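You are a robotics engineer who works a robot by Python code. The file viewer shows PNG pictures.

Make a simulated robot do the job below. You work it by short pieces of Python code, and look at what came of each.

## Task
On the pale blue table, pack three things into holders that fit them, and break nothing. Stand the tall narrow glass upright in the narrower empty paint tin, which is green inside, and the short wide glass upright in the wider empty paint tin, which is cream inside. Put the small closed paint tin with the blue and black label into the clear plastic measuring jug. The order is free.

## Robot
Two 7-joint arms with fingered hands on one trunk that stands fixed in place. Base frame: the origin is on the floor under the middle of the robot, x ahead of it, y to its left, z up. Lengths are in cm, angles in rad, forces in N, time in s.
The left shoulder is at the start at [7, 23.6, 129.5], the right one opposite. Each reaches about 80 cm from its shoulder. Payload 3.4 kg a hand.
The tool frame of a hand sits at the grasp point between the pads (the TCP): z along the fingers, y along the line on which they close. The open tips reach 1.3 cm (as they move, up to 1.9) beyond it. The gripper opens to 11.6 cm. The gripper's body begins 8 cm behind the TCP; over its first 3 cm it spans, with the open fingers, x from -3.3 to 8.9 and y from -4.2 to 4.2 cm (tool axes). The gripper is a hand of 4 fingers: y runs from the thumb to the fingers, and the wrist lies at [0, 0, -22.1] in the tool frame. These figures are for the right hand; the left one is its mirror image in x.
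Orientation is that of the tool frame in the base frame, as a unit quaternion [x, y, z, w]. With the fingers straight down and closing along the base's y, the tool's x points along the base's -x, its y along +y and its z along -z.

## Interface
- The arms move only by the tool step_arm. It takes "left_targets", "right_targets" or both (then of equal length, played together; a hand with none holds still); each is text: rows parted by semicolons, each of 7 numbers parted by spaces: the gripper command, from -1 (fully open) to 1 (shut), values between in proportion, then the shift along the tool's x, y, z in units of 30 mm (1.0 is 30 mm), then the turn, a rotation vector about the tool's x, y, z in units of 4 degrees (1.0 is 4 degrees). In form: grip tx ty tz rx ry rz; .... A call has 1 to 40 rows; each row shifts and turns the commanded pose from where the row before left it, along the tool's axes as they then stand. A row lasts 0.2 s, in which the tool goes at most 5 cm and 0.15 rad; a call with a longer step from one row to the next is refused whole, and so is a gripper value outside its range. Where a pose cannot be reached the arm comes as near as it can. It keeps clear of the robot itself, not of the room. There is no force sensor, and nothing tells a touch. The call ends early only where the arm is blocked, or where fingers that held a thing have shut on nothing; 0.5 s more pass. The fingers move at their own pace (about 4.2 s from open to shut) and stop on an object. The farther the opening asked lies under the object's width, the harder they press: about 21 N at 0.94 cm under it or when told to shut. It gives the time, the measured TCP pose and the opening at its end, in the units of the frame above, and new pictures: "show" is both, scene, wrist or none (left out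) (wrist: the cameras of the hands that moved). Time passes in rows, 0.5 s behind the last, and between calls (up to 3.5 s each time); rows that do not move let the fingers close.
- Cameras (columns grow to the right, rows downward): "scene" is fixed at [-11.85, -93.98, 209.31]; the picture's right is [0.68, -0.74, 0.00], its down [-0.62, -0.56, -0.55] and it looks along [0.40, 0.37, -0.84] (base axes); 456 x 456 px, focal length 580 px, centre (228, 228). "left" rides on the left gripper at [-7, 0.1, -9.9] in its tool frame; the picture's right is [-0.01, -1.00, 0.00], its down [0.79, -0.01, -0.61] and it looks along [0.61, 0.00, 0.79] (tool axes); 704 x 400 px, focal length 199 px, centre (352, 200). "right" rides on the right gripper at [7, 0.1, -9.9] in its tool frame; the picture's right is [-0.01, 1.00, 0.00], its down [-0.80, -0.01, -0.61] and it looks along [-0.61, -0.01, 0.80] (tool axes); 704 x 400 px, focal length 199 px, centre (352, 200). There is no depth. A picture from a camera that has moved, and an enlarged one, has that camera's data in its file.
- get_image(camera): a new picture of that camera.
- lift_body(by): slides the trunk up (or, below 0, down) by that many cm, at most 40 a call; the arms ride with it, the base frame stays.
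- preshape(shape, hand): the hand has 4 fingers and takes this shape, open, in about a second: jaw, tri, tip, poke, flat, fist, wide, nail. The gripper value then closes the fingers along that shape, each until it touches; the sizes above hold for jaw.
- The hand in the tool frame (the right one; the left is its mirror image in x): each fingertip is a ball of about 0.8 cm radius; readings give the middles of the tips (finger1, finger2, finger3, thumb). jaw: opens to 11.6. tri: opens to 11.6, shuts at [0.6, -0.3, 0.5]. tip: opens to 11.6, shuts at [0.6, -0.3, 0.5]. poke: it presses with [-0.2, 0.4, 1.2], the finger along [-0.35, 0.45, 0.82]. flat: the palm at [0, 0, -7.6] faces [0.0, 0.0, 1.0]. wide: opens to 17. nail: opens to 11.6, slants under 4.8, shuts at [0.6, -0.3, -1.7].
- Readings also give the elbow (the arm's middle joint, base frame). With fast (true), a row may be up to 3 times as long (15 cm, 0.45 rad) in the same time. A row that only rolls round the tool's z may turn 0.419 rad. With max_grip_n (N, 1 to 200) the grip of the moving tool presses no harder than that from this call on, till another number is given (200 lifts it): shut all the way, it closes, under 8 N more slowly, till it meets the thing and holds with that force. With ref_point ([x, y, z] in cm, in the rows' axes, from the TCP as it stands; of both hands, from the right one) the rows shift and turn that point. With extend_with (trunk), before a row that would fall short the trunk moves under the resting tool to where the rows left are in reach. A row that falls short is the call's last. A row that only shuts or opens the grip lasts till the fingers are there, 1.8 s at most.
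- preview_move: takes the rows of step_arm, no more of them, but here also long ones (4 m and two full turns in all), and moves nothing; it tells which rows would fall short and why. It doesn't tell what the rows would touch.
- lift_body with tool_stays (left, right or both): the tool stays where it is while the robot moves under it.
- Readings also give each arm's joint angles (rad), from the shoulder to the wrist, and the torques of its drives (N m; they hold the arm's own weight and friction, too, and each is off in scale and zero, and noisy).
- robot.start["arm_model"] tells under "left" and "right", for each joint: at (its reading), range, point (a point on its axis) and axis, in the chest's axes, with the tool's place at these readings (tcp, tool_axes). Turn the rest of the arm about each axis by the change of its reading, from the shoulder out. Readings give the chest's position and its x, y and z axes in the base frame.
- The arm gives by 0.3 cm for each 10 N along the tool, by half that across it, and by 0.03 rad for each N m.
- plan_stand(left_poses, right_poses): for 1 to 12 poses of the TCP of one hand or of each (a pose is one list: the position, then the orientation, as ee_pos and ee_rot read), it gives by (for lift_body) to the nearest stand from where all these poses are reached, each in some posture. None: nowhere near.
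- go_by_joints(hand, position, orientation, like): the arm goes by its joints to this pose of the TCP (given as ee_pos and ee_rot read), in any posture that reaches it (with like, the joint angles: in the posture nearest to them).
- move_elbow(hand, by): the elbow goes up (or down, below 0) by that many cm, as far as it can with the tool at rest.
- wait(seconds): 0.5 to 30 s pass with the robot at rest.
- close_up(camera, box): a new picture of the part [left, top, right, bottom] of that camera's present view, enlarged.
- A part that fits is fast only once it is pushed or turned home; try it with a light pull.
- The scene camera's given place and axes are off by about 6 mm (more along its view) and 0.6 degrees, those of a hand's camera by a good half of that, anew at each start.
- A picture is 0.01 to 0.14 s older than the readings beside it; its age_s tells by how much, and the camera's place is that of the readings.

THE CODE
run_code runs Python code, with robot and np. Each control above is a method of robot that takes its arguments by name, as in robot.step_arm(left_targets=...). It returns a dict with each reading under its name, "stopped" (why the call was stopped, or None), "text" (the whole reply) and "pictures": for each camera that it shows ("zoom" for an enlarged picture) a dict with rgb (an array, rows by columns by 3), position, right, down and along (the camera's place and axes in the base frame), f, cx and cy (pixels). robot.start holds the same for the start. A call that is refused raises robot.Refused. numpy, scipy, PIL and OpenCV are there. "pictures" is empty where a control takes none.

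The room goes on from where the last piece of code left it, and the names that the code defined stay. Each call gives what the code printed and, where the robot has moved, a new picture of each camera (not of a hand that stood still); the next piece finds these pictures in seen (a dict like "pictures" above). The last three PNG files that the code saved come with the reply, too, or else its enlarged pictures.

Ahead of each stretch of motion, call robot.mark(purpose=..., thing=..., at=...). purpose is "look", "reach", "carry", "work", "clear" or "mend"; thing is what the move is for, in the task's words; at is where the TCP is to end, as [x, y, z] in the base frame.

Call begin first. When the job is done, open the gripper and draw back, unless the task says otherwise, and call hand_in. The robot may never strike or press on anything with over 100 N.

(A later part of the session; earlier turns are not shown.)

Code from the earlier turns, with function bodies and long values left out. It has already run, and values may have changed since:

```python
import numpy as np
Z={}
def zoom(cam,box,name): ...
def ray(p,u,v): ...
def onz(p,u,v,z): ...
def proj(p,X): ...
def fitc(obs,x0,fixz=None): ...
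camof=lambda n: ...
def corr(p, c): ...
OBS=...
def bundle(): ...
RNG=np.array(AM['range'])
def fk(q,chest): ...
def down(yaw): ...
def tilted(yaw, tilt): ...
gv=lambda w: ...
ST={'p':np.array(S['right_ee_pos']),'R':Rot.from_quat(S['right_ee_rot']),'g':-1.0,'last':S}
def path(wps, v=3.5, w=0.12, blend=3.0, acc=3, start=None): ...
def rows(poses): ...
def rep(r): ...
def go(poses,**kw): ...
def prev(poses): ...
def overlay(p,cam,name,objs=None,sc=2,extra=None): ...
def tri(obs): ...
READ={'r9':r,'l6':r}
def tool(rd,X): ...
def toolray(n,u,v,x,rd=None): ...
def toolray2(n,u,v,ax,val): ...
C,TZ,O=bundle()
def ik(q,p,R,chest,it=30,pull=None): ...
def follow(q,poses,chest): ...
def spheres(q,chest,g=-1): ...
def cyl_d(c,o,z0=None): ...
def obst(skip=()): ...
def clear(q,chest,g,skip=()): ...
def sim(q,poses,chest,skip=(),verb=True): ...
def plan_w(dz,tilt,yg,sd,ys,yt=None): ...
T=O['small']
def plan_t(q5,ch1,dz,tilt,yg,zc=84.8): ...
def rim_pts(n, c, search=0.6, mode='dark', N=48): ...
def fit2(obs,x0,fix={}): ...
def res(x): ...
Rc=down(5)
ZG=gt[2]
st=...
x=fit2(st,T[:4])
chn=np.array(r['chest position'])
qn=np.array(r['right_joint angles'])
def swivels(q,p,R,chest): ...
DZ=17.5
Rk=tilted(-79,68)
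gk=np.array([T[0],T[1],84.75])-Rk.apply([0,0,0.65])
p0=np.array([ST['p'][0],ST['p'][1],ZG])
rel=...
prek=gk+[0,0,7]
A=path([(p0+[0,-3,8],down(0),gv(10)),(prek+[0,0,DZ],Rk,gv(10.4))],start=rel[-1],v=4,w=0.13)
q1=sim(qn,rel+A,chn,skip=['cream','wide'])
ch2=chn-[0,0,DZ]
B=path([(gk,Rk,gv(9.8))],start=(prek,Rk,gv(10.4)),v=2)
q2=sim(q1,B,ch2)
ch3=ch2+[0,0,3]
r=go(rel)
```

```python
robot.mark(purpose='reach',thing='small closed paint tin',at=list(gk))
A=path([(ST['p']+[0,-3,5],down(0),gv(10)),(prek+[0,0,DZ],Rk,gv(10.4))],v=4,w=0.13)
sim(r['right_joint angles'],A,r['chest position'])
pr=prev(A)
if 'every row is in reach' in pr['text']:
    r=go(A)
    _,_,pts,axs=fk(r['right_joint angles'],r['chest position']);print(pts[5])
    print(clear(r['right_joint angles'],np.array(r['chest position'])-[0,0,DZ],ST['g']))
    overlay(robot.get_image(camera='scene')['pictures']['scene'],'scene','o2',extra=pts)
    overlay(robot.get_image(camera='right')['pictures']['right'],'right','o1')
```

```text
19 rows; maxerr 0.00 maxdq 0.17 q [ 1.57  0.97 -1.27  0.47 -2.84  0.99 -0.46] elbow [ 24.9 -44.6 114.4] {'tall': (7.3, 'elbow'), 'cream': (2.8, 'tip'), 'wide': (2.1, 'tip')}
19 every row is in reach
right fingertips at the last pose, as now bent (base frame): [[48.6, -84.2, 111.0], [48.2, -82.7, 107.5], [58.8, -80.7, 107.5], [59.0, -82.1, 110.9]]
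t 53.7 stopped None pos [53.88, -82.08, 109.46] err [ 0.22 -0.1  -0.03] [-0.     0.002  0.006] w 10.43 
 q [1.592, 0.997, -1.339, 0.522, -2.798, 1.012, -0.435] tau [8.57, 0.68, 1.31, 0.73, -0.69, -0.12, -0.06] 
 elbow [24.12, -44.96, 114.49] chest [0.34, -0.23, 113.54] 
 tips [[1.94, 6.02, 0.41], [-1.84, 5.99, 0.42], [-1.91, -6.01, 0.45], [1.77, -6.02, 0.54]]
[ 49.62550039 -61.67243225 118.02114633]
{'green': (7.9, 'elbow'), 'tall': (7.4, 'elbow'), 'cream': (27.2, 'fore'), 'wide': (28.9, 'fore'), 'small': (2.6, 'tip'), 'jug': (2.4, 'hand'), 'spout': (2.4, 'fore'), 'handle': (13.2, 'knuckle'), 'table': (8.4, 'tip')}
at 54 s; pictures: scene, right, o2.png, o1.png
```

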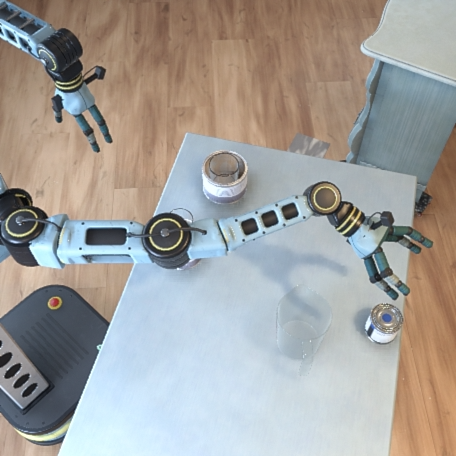

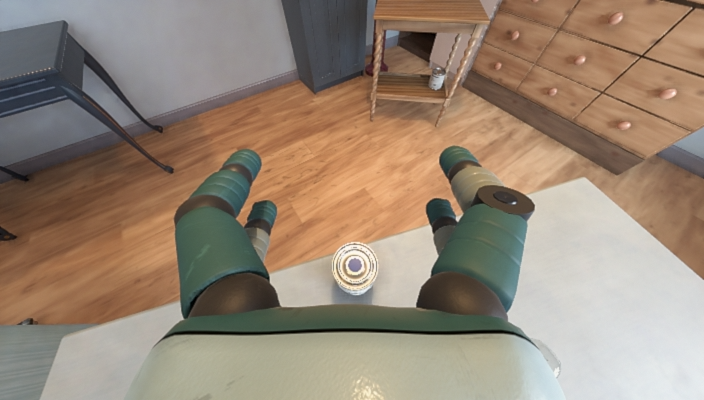

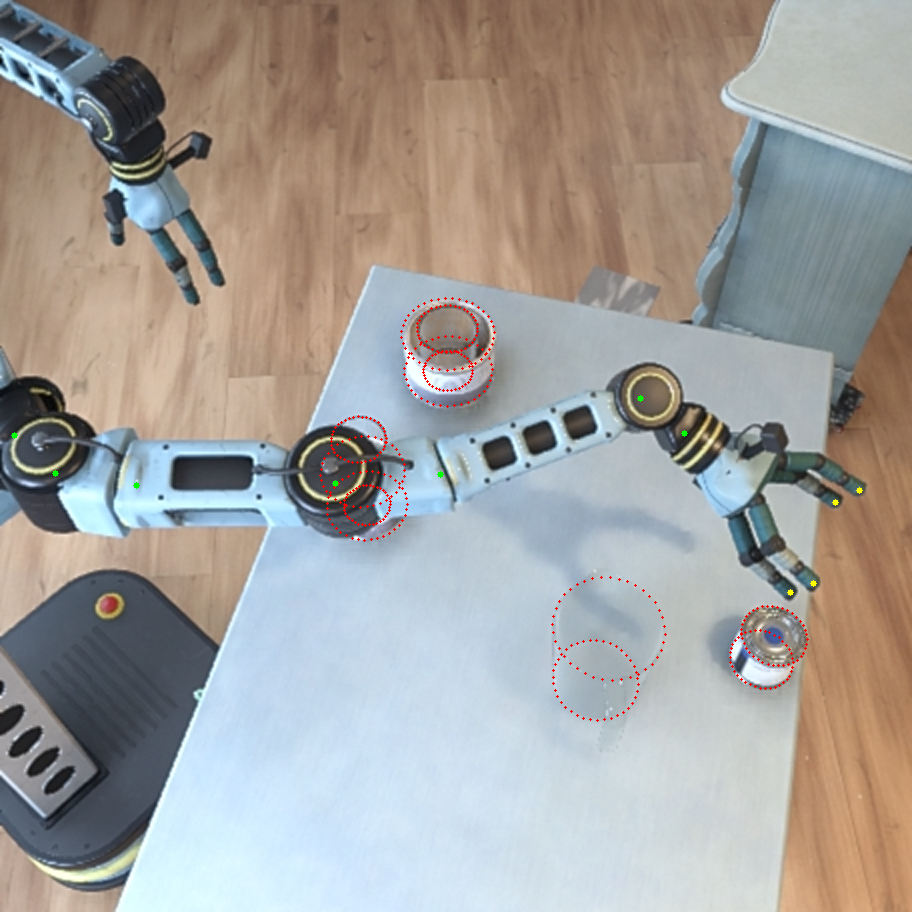

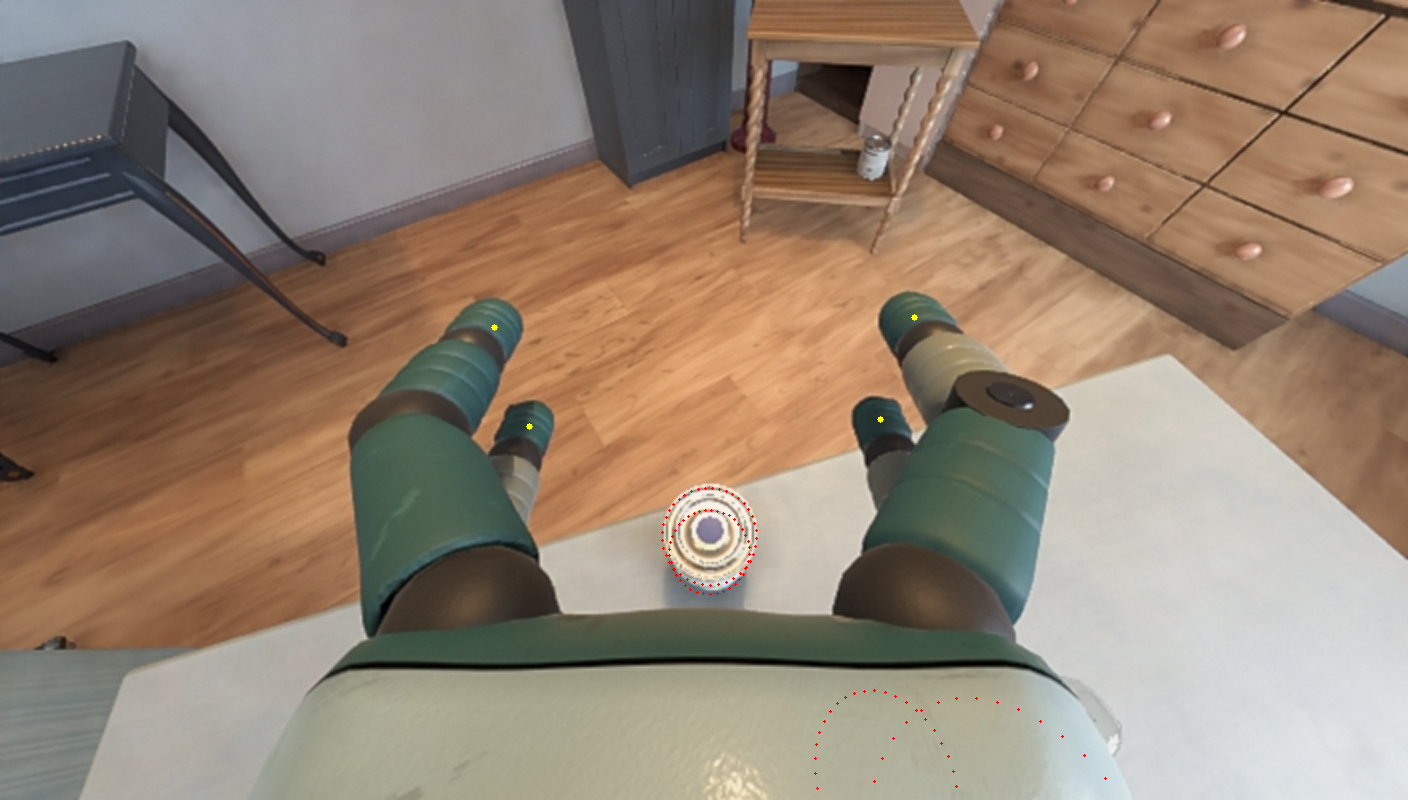

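```python
zoom('right',[305,230,405,305],'r25')
r=robot.lift_body(by=-DZ);ST['p']=ST['p']-[0,0,DZ];rep(r)
zoom('right',[230,100,480,260],'r26');READ['r26']=r
zoom('scene',[255,220,435,400],'s19')
overlay(Z['r26'],'right','o1')
B=path([(gk,Rk,gv(9.8))],v=2);sim(r['right_joint angles'],B,r['chest position']);pr=prev(B)
```

```text
r25 (400, 704, 3) {'position': array([ 52.59, -75.77, 119.59]), 'right': array([-0.9815, -0.1913, -0.0054]), 'down': array([-0.1617,  0.8444, -0.5108]), 'along': array([ 0.1023, -0.5004, -0.8597]), 'f': 1062.0, 'cx': 336.0, 'cy': -160.0, 'age_s': 0.041}
t 56.4 stopped None pos [53.64, -82.0, 92.18] err [-0.02 -0.02  0.19] [0.001 0.002 0.005] w 10.43 
 q [1.581, 1.0, -1.309, 0.531, -2.815, 1.018, -0.44] tau [8.42, 1.04, 1.69, 1.44, -0.72, -0.28, -0.03] 
 elbow [24.19, -44.95, 96.94] chest [0.24, -0.24, 96.19] 
 tips [[1.94, 6.02, 0.41], [-1.84, 5.99, 0.42], [-1.91, -6.01, 0.45], [1.77, -6.02, 0.54]]
r26 (400, 704, 3) {'position': array([ 52.3 , -75.68, 102.23]), 'right': array([-0.9815, -0.1916, -0.0061]), 'down': array([-0.1621,  0.846 , -0.5079]), 'along': array([ 0.1025, -0.4974, -0.8614]), 'f': 497.8, 'cx': 344.5, 'cy': 250.0, 'age_s': 0.028}
s19 (456, 456, 3) {'position': array([-11.85, -93.98, 209.31]), 'right': array([ 0.6754, -0.7374,  0.    ]), 'down': array([-0.6163, -0.5645, -0.5491]), 'along': array([ 0.4049,  0.3708, -0.8358]), 'f': 1470.3, 'cx': -68.4, 'cy': 20.3, 'age_s': 0.041}
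7 rows; maxerr 0.00 maxdq 0.06 q [ 1.42  0.98 -1.33  0.48 -2.81  0.93 -0.28] elbow [ 24.5 -44.7  94.3] {'green': (6.2, 'elbow'), 'tall': (6.8, 'elbow'), 'small': (1.1, 'tip'), 'jug': (1.6, 'fore'), 'spout': (0.7, 'fore'), 'table': (1.1, 'tip')}
7 every row is in reach
right fingertips at the last pose, as now bent (base frame): [[48.1, -84.1, 86.5], [47.8, -82.7, 83.0], [59.6, -80.5, 83.0], [59.9, -81.9, 86.4]]
at 56 s; pictures: scene, right, left, r26.png, s19.png, o1.png
```

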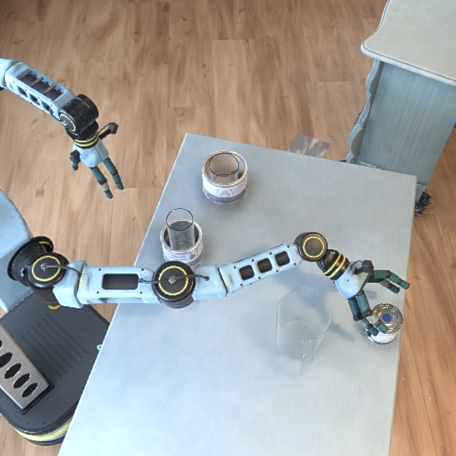

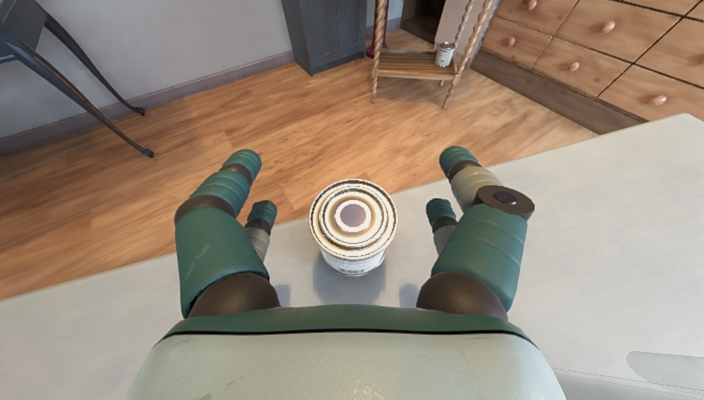

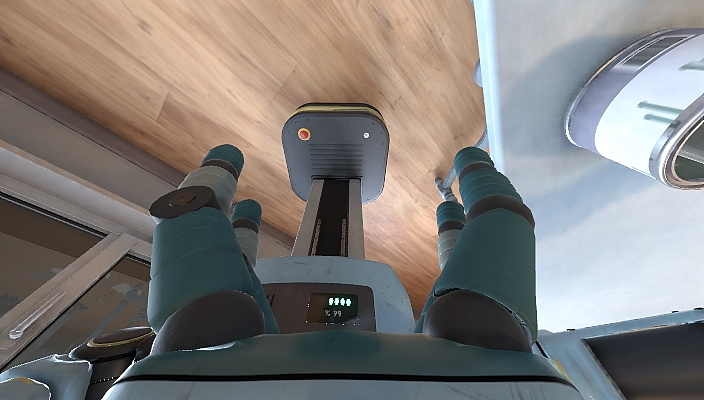

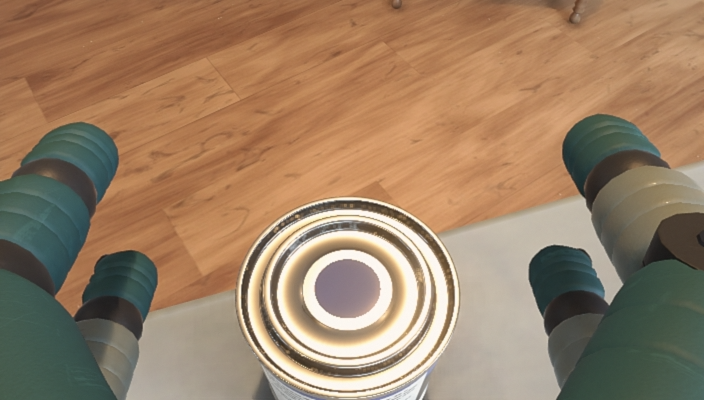

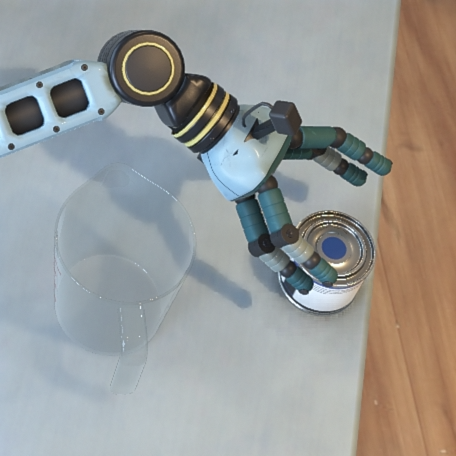

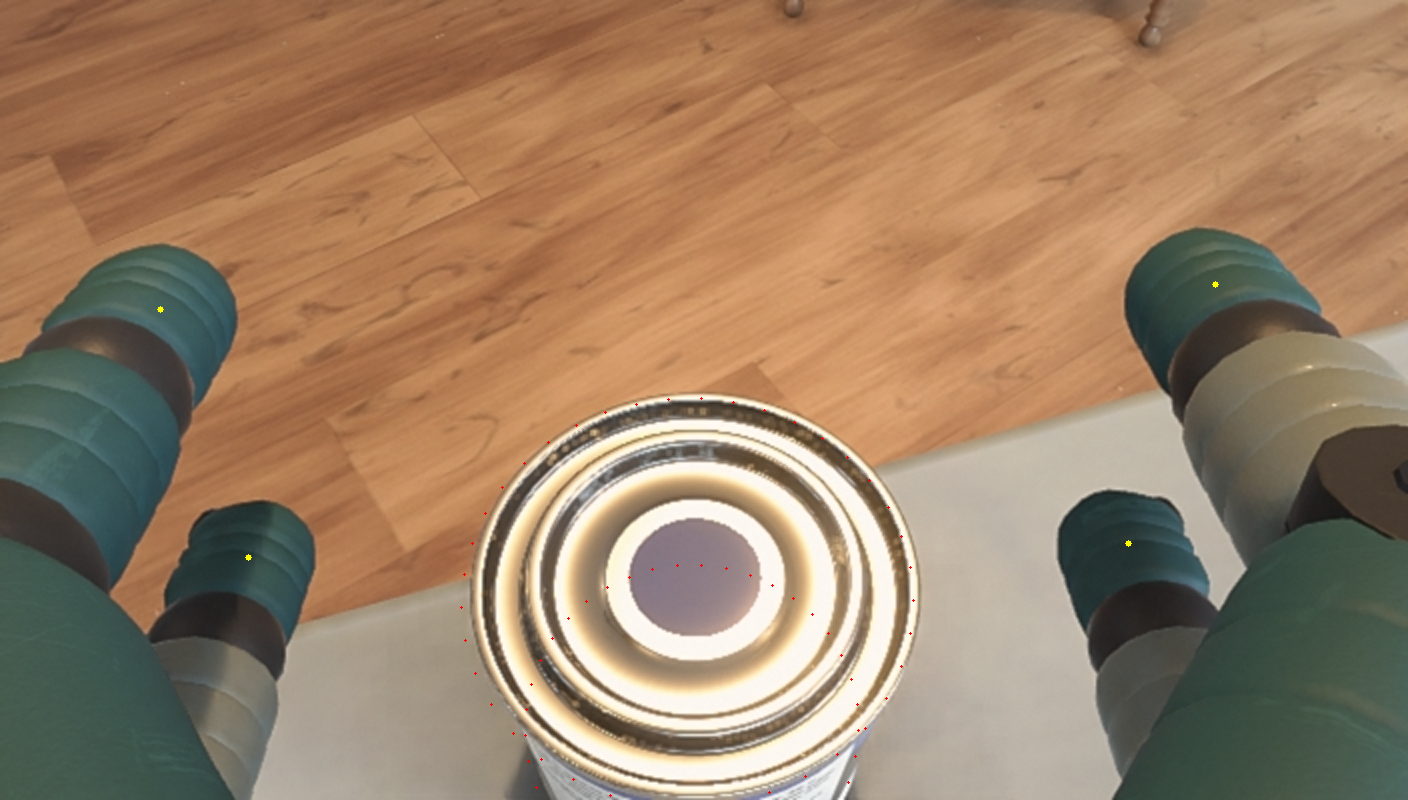

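```python
gk=gk+[-0.05,-0.08,-0.15]
B=path([(gk,Rk,gv(9.2))],v=2);B+=[(gk,Rk,1.0)]*2
pr=prev(B)
if 'every row is in reach' in pr['text']:
    r=go(B,max_grip_n=18)
    zoom('right',[230,90,480,270],'r27');READ['r27']=r
    zoom('scene',[255,220,435,400],'s20')
```

```text
9 every row is in reach
right fingertips at the last pose, as now bent (base frame): [[48.0, -84.2, 86.4], [47.7, -82.8, 82.9], [59.5, -80.6, 82.8], [59.8, -82.0, 86.3]]
t 59.8 stopped None pos [53.66, -81.86, 84.83] err [ 0.05  0.2  -0.01] [-0.     0.003  0.002] w 6.48 
 q [1.506, 1.023, -1.574, 0.562, -2.676, 0.942, -0.218] tau [9.17, 0.64, 1.85, -0.97, -0.53, 0.04, -0.09] 
 elbow [23.42, -45.35, 94.73] chest [0.26, -0.25, 96.22] 
 tips [[1.89, 4.26, 0.53], [-1.85, 4.21, 0.52], [-1.94, -3.96, 0.36], [1.9, -3.99, 0.44]]
r27 (400, 704, 3) {'position': array([ 52.43, -75.58,  94.88]), 'right': array([-0.9815, -0.1913, -0.0062]), 'down': array([-0.1617,  0.8461, -0.5079]), 'along': array([ 0.1023, -0.4975, -0.8614]), 'f': 442.5, 'cx': 345.3, 'cy': 244.4, 'age_s': 0.052}
s20 (456, 456, 3) {'position': array([-11.85, -93.98, 209.31]), 'right': array([ 0.6754, -0.7374,  0.    ]), 'down': array([-0.6163, -0.5645, -0.5491]), 'along': array([ 0.4049,  0.3708, -0.8358]), 'f': 1470.3, 'cx': -68.4, 'cy': 20.3, 'age_s': 0.032}
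at 60 s; pictures: scene, right, r27.png, s20.png
```

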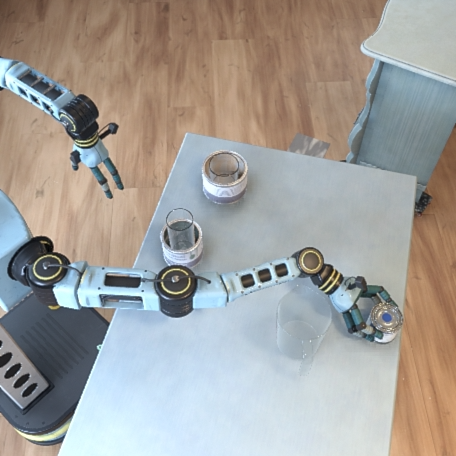

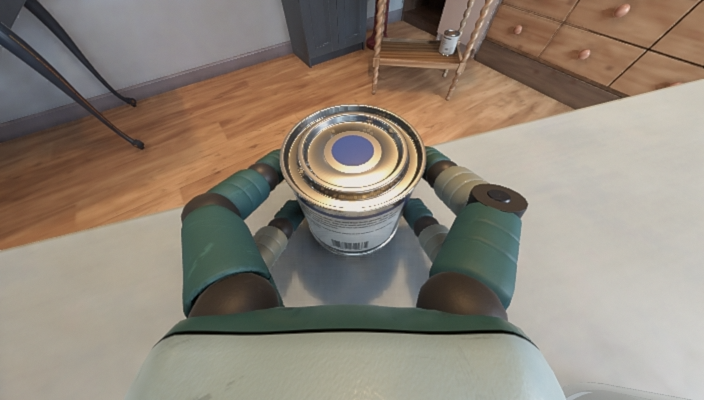

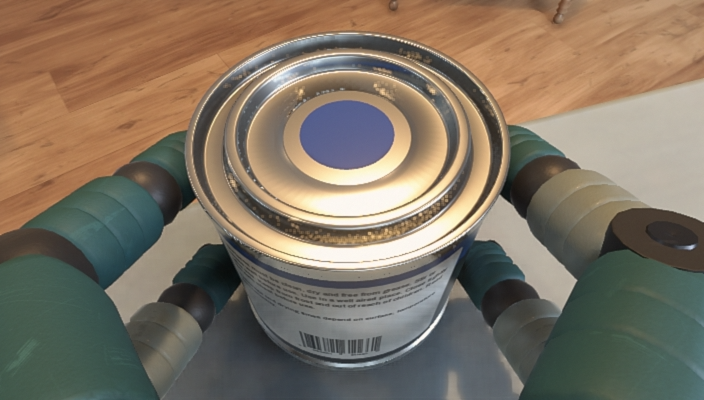

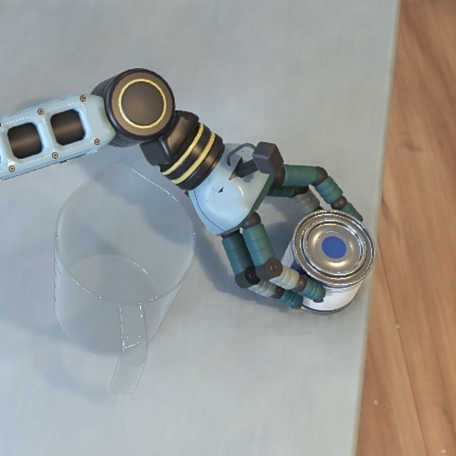

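```python
Rs2=tilted(-5,68);gs2=np.array([53.3,-53,gk[2]])
robot.mark(purpose='carry',thing='small closed paint tin',at=list(gs2))
r=robot.lift_body(by=3);ST['p']=ST['p']+[0,0,3];rep(r)
zoom('right',[230,90,480,270],'r28')
pp=path([([58,-68,gk[2]+3],tilted(-50,68),1),(gs2+[0,0,2.8],Rs2,1),(gs2+[0,0,0.8],Rs2,1)],v=2.6,w=0.1,blend=2.2)
pp+=[(gs2+[0,0,d],Rs2,1.0) for d in(0.5,0.25,0.05)]
sim(r['right_joint angles'],pp,r['chest position'],skip=['small'])
pr=prev(pp)
if 'every row is in reach' in pr['text'] and r['right_width']>6.2:
    r=go(pp)
    zoom('right',[230,90,480,270],'r29');READ['r29']=r
```

```text
t 61.0 stopped None pos [53.82, -82.04, 87.77] err [ 0.21  0.02 -0.07] [0.003 0.004 0.004] w 6.47 
 q [1.552, 1.025, -1.682, 0.567, -2.62, 0.935, -0.195] tau [10.27, 0.84, 2.03, -1.11, -1.26, -0.1, -0.05] 
 elbow [23.59, -45.28, 98.45] chest [0.43, -0.28, 99.05] 
 tips [[1.89, 4.26, 0.53], [-1.85, 4.21, 0.52], [-1.86, -3.91, 0.5], [1.9, -3.99, 0.44]]
r28 (400, 704, 3) {'position': array([ 52.52, -75.62,  97.92]), 'right': array([-0.9818, -0.19  , -0.0048]), 'down': array([-0.1613,  0.8459, -0.5084]), 'along': array([ 0.1006, -0.4984, -0.8611]), 'f': 442.5, 'cx': 345.3, 'cy': 244.4, 'age_s': 0.047}
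21 rows; maxerr 0.00 maxdq 0.17 q [ 1.51  1.83 -1.7   1.91 -2.29  0.26 -0.85] elbow [  2.9 -50.8  99. ] {'green': (8.8, 'hand'), 'jug': (1.6, 'fore'), 'spout': (0.8, 'fore'), 'table': (1.0, 'tip')}
21 every row is in reach
right fingertips at the last pose, as now bent (base frame): [[54.2, -57.1, 86.4], [52.8, -56.9, 82.9], [53.5, -48.9, 82.9], [54.8, -48.9, 86.4]]
t 65.6 stopped None pos [53.21, -52.94, 84.84] err [-0.09  0.06 -0.05] [ 0.002  0.006 -0.001] w 6.45 
 q [1.501, 1.831, -1.688, 1.922, -2.293, 0.274, -0.845] tau [4.41, 0.82, 7.04, -0.14, -0.34, -1.01, -0.09] 
 elbow [2.76, -51.08, 98.88] chest [0.32, -0.29, 99.06] 
 tips [[1.89, 4.26, 0.53], [-1.85, 4.21, 0.52], [-1.89, -3.97, 0.38], [1.9, -3.99, 0.44]]
r29 (400, 704, 3) {'position': array([ 46.89, -52.4 ,  95.05]), 'right': array([-0.0906, -0.9958, -0.0099]), 'down': array([-0.8605,  0.0834, -0.5026]), 'along': array([ 0.5014, -0.037 , -0.8645]), 'f': 442.5, 'cx': 345.3, 'cy': 244.4, 'age_s': 0.047}
at 66 s; pictures: scene, right, left, r28.png, r29.png
```

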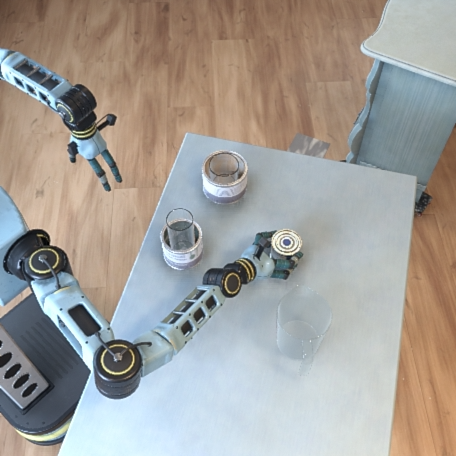

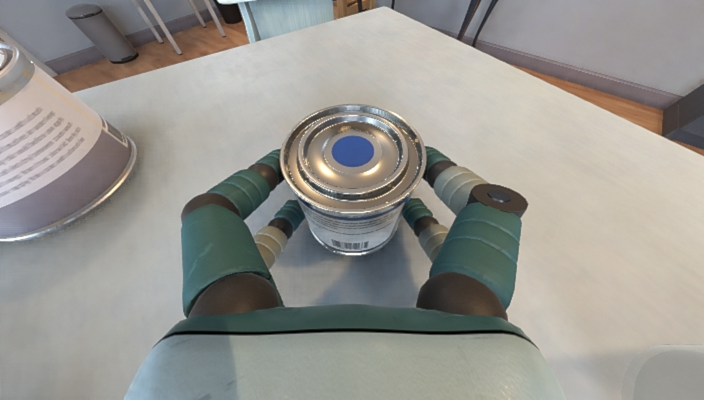

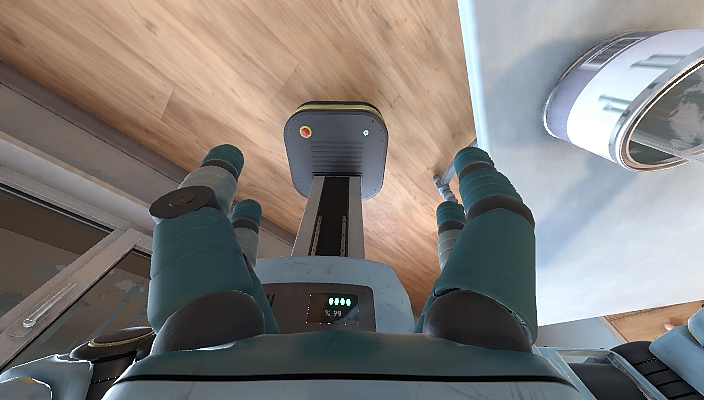

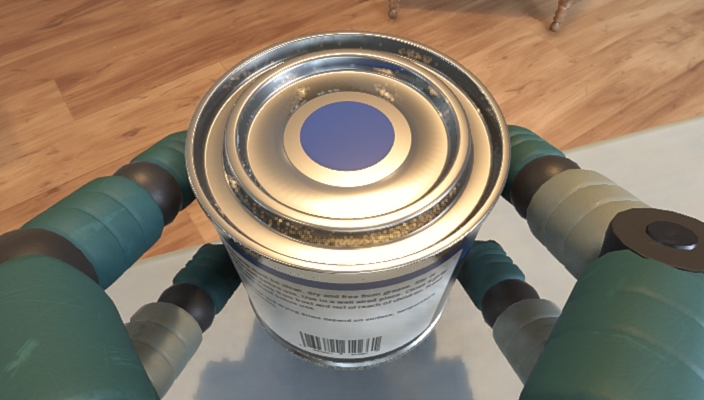

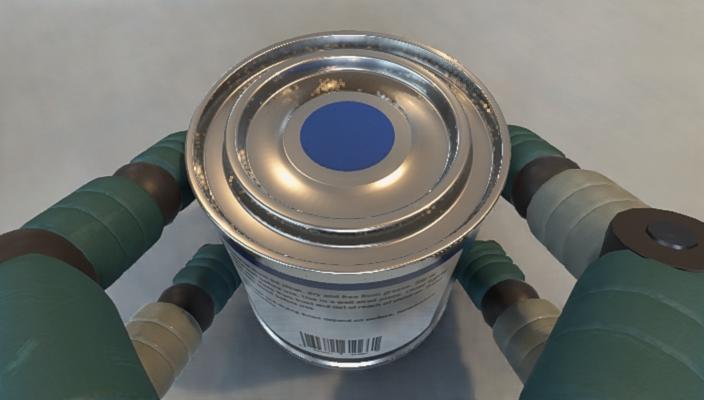

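```python
x=fit2([('r29',[(345,30),(185,152),(511,152),(348,273)])],[54,-53,87.6,3.68],{3:3.69})
T[:2]=x[:2]
gt2=np.array([T[0],T[1],87.45]);Rt2=down(-15);p0=ST['p']-[0,0,0.08]
robot.mark(purpose='reach',thing='small closed paint tin',at=list(gt2))
pp=[(p0,Rs2,1.0),(p0,Rs2,gv(8.8))]+path([(gt2,Rt2,gv(8.6))],start=(p0,Rs2,gv(8.8)),w=0.11)
sim(r['right_joint angles'],pp,r['chest position'])
pr=prev(pp)
```

```text
[ 54.09 -53.07  87.69   3.69] n 4 med 0.009
16 rows; maxerr 0.00 maxdq 0.18 q [ 1.7   0.89 -1.33  0.66 -1.79  1.84 -1.56] elbow [ 26.2 -43.2 102.2] {'green': (8.8, 'hand'), 'tall': (6.2, 'elbow'), 'small': (-0.7, 'tip'), 'jug': (7.7, 'hand'), 'spout': (7.8, 'knuckle'), 'table': (0.9, 'tip')}
16 every row is in reach
right fingertips at the last pose, as now bent (base frame): [[54.9, -57.5, 86.9], [51.2, -56.4, 86.9], [53.3, -48.6, 87.0], [57.0, -49.5, 87.0]]
at 66 s; pictures: scene
```

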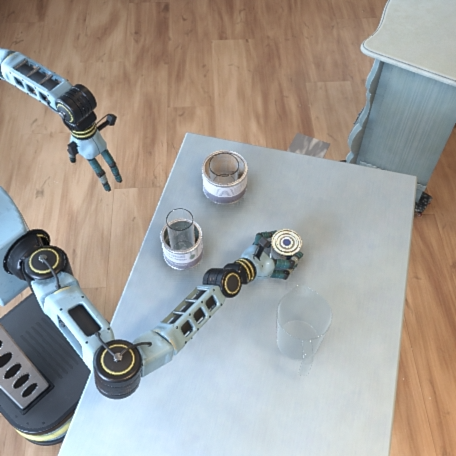

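```python
r=go(pp)
zoom('right',[215,95,490,250],'r30');READ['r30']=r
zoom('scene',[250,190,330,270],'s21');READ['s21']=r
```

```text
t 70.1 stopped None pos [54.08, -53.03, 87.4] err [-0.01  0.04 -0.05] [ 0.004 -0.003  0.001] w 8.69 
 q [1.698, 0.906, -1.332, 0.696, -1.782, 1.845, -1.538] tau [9.24, -0.28, 2.37, 0.95, -0.09, 0.1, -0.1] 
 elbow [25.82, -43.31, 102.03] chest [0.22, -0.23, 99.01] 
 tips [[1.95, 5.24, 0.44], [-1.86, 5.09, 0.53], [-1.91, -5.26, 0.45], [1.93, -5.04, 0.47]]
r30 (400, 704, 3) {'position': array([ 60.9 , -54.9 ,  97.37]), 'right': array([-0.2677, -0.9634, -0.0057]), 'down': array([-0.7673,  0.2097,  0.606 ]), 'along': array([-0.5827,  0.1666, -0.7954]), 'f': 509.8, 'cx': 350.7, 'cy': 270.4, 'age_s': 0.03}
s21 (456, 456, 3) {'position': array([-11.85, -93.98, 209.31]), 'right': array([ 0.6754, -0.7374,  0.    ]), 'down': array([-0.6163, -0.5645, -0.5491]), 'along': array([ 0.4049,  0.3708, -0.8358]), 'f': 3308.1, 'cx': -125.4, 'cy': 216.6, 'age_s': 0.043}
at 70 s; pictures: scene, right, r30.png, s21.png
```

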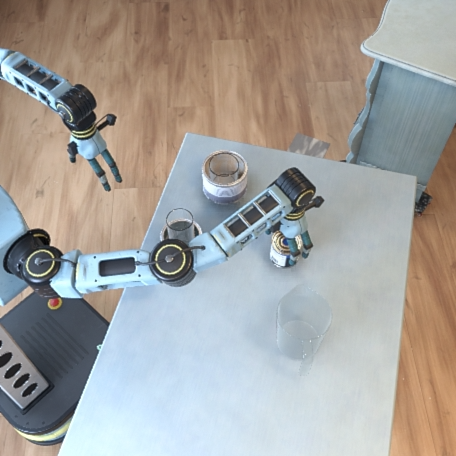

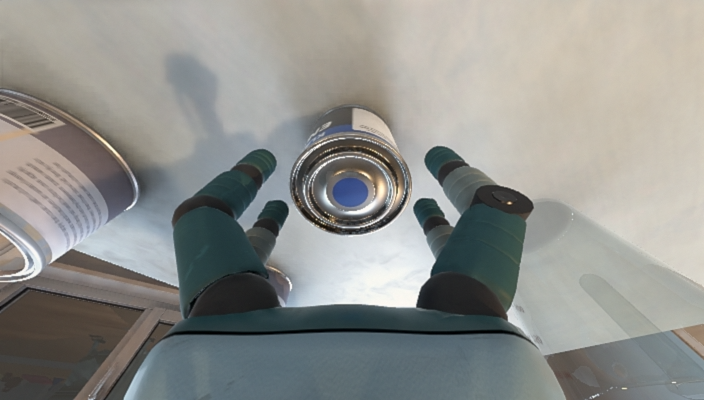

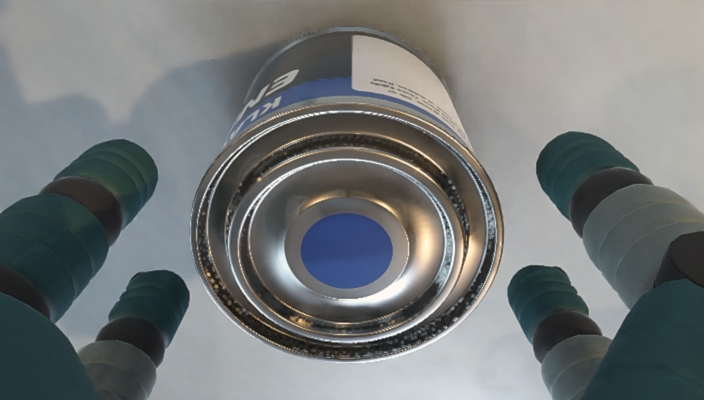

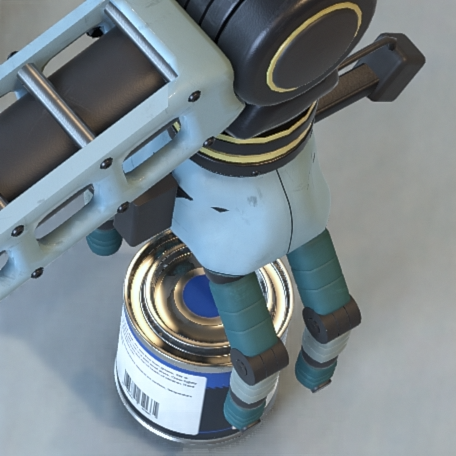

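```python
x=fit2([('r30',[(347,100),(191,225),(504,220),(348,363)])],[54,-53,87.6,3.68],{3:3.69});tt=tool(r,x[:3]);print(tt.round(2))
dzz=float(np.clip(-0.2-tt[2],-0.4,0.2));print(dzz)
gt2=ST['p']+[0,0,dzz]
r=go([(gt2,Rt2,gv(8.0)),(gt2,Rt2,1.0),(gt2,Rt2,1.0)],max_grip_n=14)
zoom('right',[160,95,545,315],'r31');READ['r31']=r
zoom('scene',[255,205,320,270],'s22');READ['s22']=r
```

```text
[ 54.13 -52.91  87.68   3.69] n 4 med 0.014
[ 0.01 -0.13 -0.28]
0.07646231146877808
t 71.8 stopped None pos [54.1, -53.0, 87.44] err [ 0.01  0.07 -0.09] [ 0.004 -0.003  0.001] w 5.83 
 q [1.7, 0.906, -1.332, 0.7, -1.782, 1.845, -1.536] tau [10.25, -0.15, 2.65, 0.95, -0.15, -0.01, -0.07] 
 elbow [25.82, -43.31, 102.03] chest [0.23, -0.24, 99.0] 
 tips [[1.82, 3.73, 0.37], [-1.93, 3.85, 0.43], [-1.88, -3.72, 0.39], [1.95, -3.68, 0.32]]
r31 (400, 704, 3) {'position': array([ 60.91, -54.86,  97.42]), 'right': array([-0.2681, -0.9634, -0.0044]), 'down': array([-0.7672,  0.2107,  0.6059]), 'along': array([-0.5828,  0.1657, -0.7956]), 'f': 362.1, 'cx': 351.1, 'cy': 190.9, 'age_s': 0.04}
s22 (456, 456, 3) {'position': array([-11.85, -93.98, 209.31]), 'right': array([ 0.6754, -0.7374,  0.    ]), 'down': array([-0.6163, -0.5645, -0.5491]), 'along': array([ 0.4049,  0.3708, -0.8358]), 'f': 4071.5, 'cx': -189.4, 'cy': 161.4, 'age_s': 0.02}
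at 72 s; pictures: scene, right, r31.png, s22.png
```

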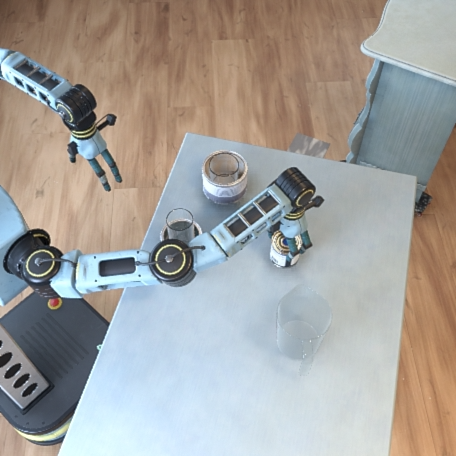

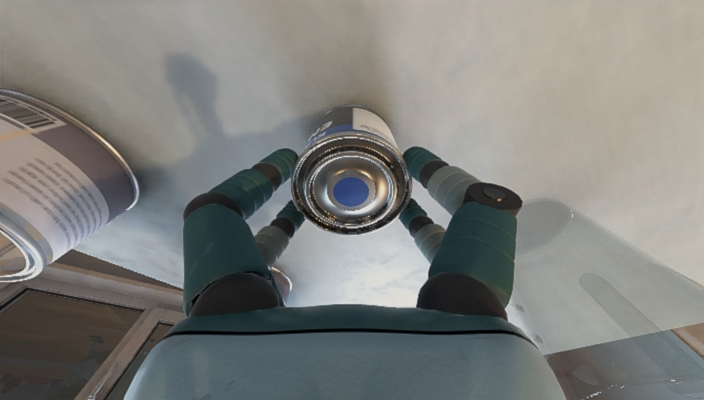

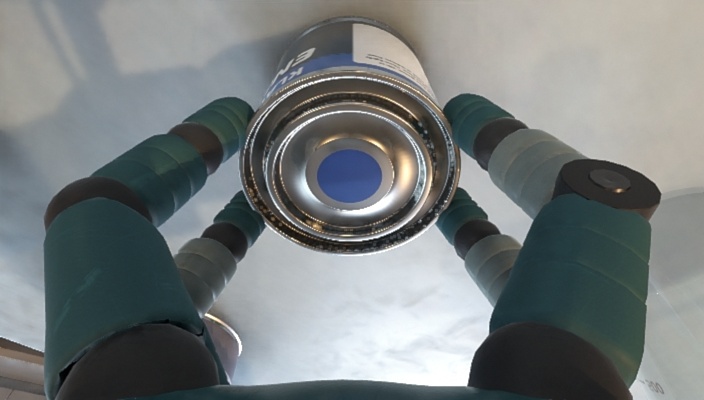

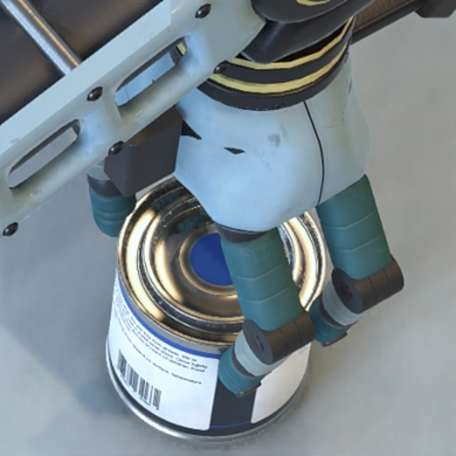

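```python
print('dip',toolray2('r31',502,147,0,1.9),toolray2('r31',194,151,0,1.9),toolray2('r31',477,241,0,-1.9),toolray2('r31',224,243,0,-1.9),'knuckle',toolray2('r31',97,228,0,1.9),toolray2('r31',609,181,0,3.1))
J=O['jug'];Rj=down(-45);ZT=gt2[2]
robot.mark(purpose='carry',thing='small closed paint tin',at=[J[0],J[1],93.3])
r=robot.lift_body(by=16.3);ST['p']=ST['p']+[0,0,16.3];rep(r)
pp=path([([J[0],J[1],ST['p'][2]],Rj,1)],v=2.6)
sim(r['right_joint angles'],pp,r['chest position'],skip=['small'])
pr=prev(pp)
if 'every row is in reach' in pr['text'] and r['right_width']>5.5:
    r=go(pp)
    zoom('right',[215,50,490,245],'r32');READ['r32']=r
    zoom('scene',[255,245,375,365],'s23');READ['s23']=r
    overlay(Z['r32'],'right','o1',{'j':J})
```

```text
dip [ 1.9   4.15 -1.47] [ 1.9  -4.42 -1.42] [-1.9   4.23 -1.3 ] [-1.9  -4.5  -1.24] knuckle [ 1.9  -5.39 -4.55] [ 3.1   4.72 -4.79]
t 74.5 stopped None pos [54.21, -53.0, 103.78] err [ 0.12  0.07 -0.05] [ 0.004 -0.003  0.001] w 5.84 
 q [1.721, 0.913, -1.381, 0.705, -1.747, 1.836, -1.531] tau [11.42, -0.61, 3.21, 0.85, -0.08, 0.21, -0.04] 
 elbow [25.6, -43.49, 118.58] chest [0.34, -0.24, 115.04] 
 tips [[1.82, 3.73, 0.37], [-1.93, 3.85, 0.43], [-1.88, -3.72, 0.39], [1.95, -3.68, 0.32]]
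12 rows; maxerr 0.00 maxdq 0.06 q [ 1.81  1.26 -1.39  0.6  -1.88  1.86 -1.48] elbow [ 17.8 -48.8 118.2] {'jug': (7.0, 'tip'), 'spout': (7.0, 'tip')}
12 every row is in reach
right fingertips at the last pose, as now bent (base frame): [[37.2, -73.6, 103.3], [34.5, -70.9, 103.3], [39.8, -65.6, 103.3], [42.5, -68.3, 103.3]]
t 78.3 stopped None pos [38.62, -69.59, 103.52] err [ 0.07  0.12 -0.31] [ 0.001 -0.003  0.001] w 5.84 
 q [1.777, 1.297, -1.36, 0.679, -1.862, 1.864, -1.443] tau [5.84, -2.07, 2.95, 1.5, 0.01, 0.18, -0.08] 
 elbow [16.58, -49.3, 117.86] chest [0.37, -0.29, 115.16] 
 tips [[1.82, 3.73, 0.37], [-1.93, 3.85, 0.43], [-1.88, -3.72, 0.39], [1.95, -3.68, 0.32]]
r32 (400, 704, 3) {'position': array([ 43.62, -74.59, 113.47]), 'right': array([-0.7121, -0.7021, -0.0018]), 'down': array([-0.5591,  0.5655,  0.6064]), 'along': array([-0.4247,  0.4328, -0.7952]), 'f': 408.5, 'cx': 351.0, 'cy': 307.7, 'age_s': 0.033}
s23 (456, 456, 3) {'position': array([-11.85, -93.98, 209.31]), 'right': array([ 0.6754, -0.7374,  0.    ]), 'down': array([-0.6163, -0.5645, -0.5491]), 'along': array([ 0.4049,  0.3708, -0.8358]), 'f': 2205.4, 'cx': -102.6, 'cy': -64.6, 'age_s': 0.046}
at 78 s; pictures: scene, right, left, r32.png, s23.png, o1.png
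```

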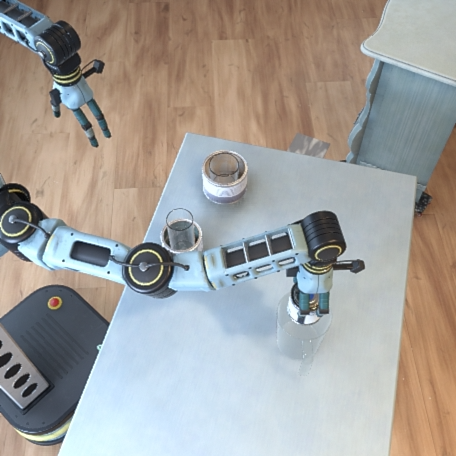

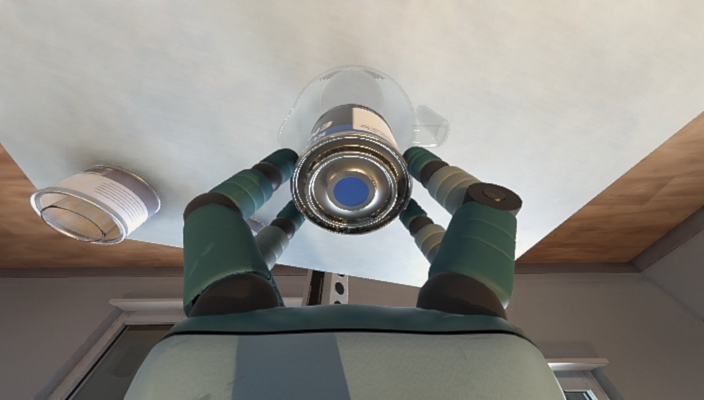

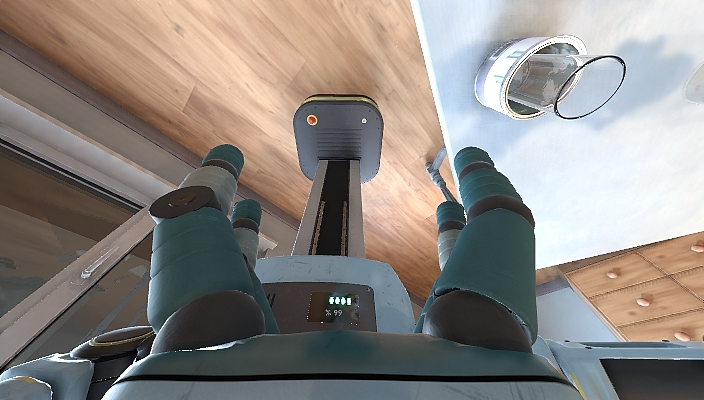

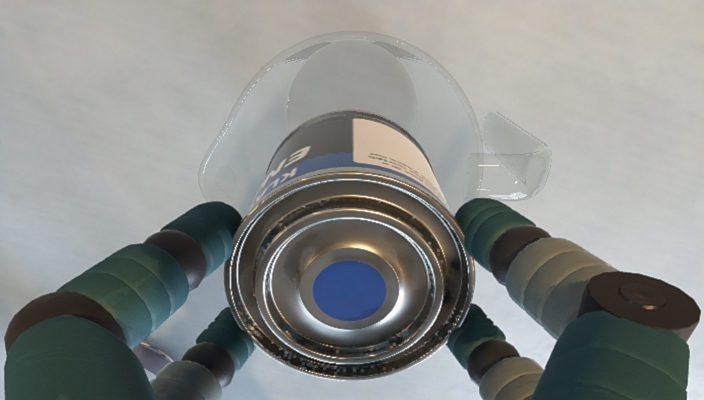

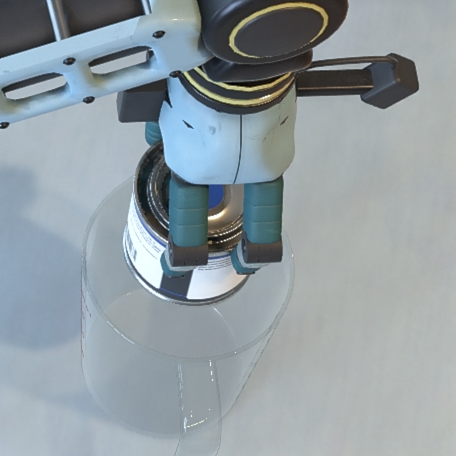

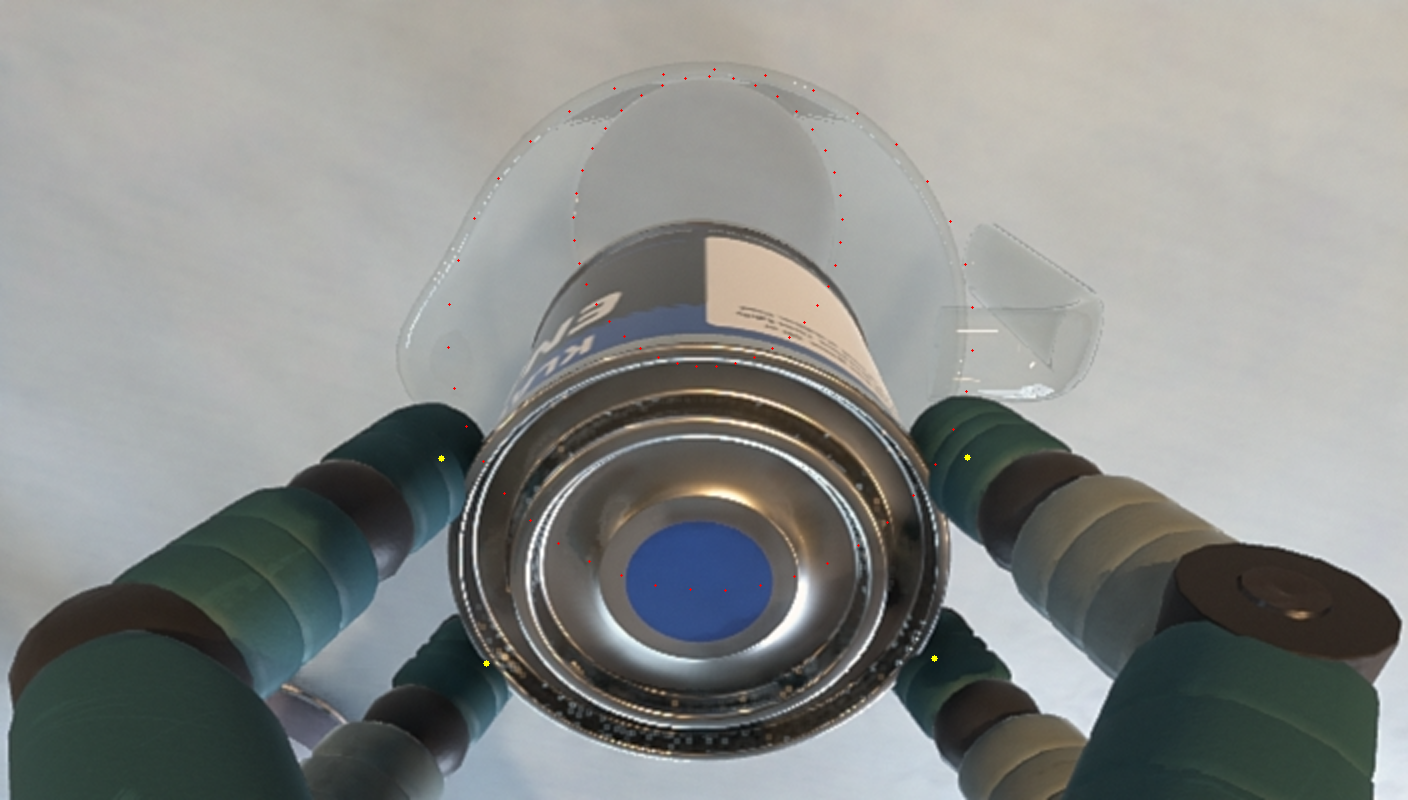

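```python
xj=fit2([('r32',[(352,31),(285,53),(418,52),(458,87),(478,130),(482,165),(260,75)])],J[:4],{3:5.96,2:95.35});print(tool(r,xj[:3]).round(2))
tj=np.array([xj[0],xj[1],95.6])-[0.05,0.08,0]+Rj.apply([0,-0.1,0])
pp=path([(tj,Rj,1)],v=1.8)
r=go(pp)
zoom('right',[190,60,520,260],'r33');READ['r33']=r
zoom('scene',[263,270,343,350],'s24');READ['s24']=r
overlay(Z['r33'],'right','o1',{'j':[*xj,5]})
```

```text
[ 38.68 -69.6   95.35   5.96] n 7 med 0.024
[ 0.04 -0.01  8.17]
t 80.4 stopped None pos [38.81, -69.42, 95.55] err [ 0.11  0.19 -0.05] [ 0.002 -0.001 -0.   ] w 5.83 
 q [1.527, 1.379, -1.388, 0.791, -1.676, 1.663, -1.379] tau [6.11, 1.29, 3.68, 0.33, -0.04, 0.08, -0.09] 
 elbow [15.22, -50.02, 115.38] chest [0.37, -0.29, 115.16] 
 tips [[1.92, 3.83, 0.45], [-1.93, 3.78, 0.43], [-1.88, -3.72, 0.39], [1.95, -3.68, 0.32]]
r33 (400, 704, 3) {'position': array([ 43.63, -74.47, 105.37]), 'right': array([-0.7128, -0.7014, -0.0023]), 'down': array([-0.557 ,  0.5642,  0.6094]), 'along': array([-0.4261,  0.4357, -0.7929]), 'f': 398.3, 'cx': 346.0, 'cy': 280.0, 'age_s': 0.041}
s24 (456, 456, 3) {'position': array([-11.85, -93.98, 209.31]), 'right': array([ 0.6754, -0.7374,  0.    ]), 'down': array([-0.6163, -0.5645, -0.5491]), 'along': array([ 0.4049,  0.3708, -0.8358]), 'f': 3308.1, 'cx': -199.5, 'cy': -239.4, 'age_s': 0.021}
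at 80 s; pictures: scene, right, r33.png, s24.png, o1.png
```

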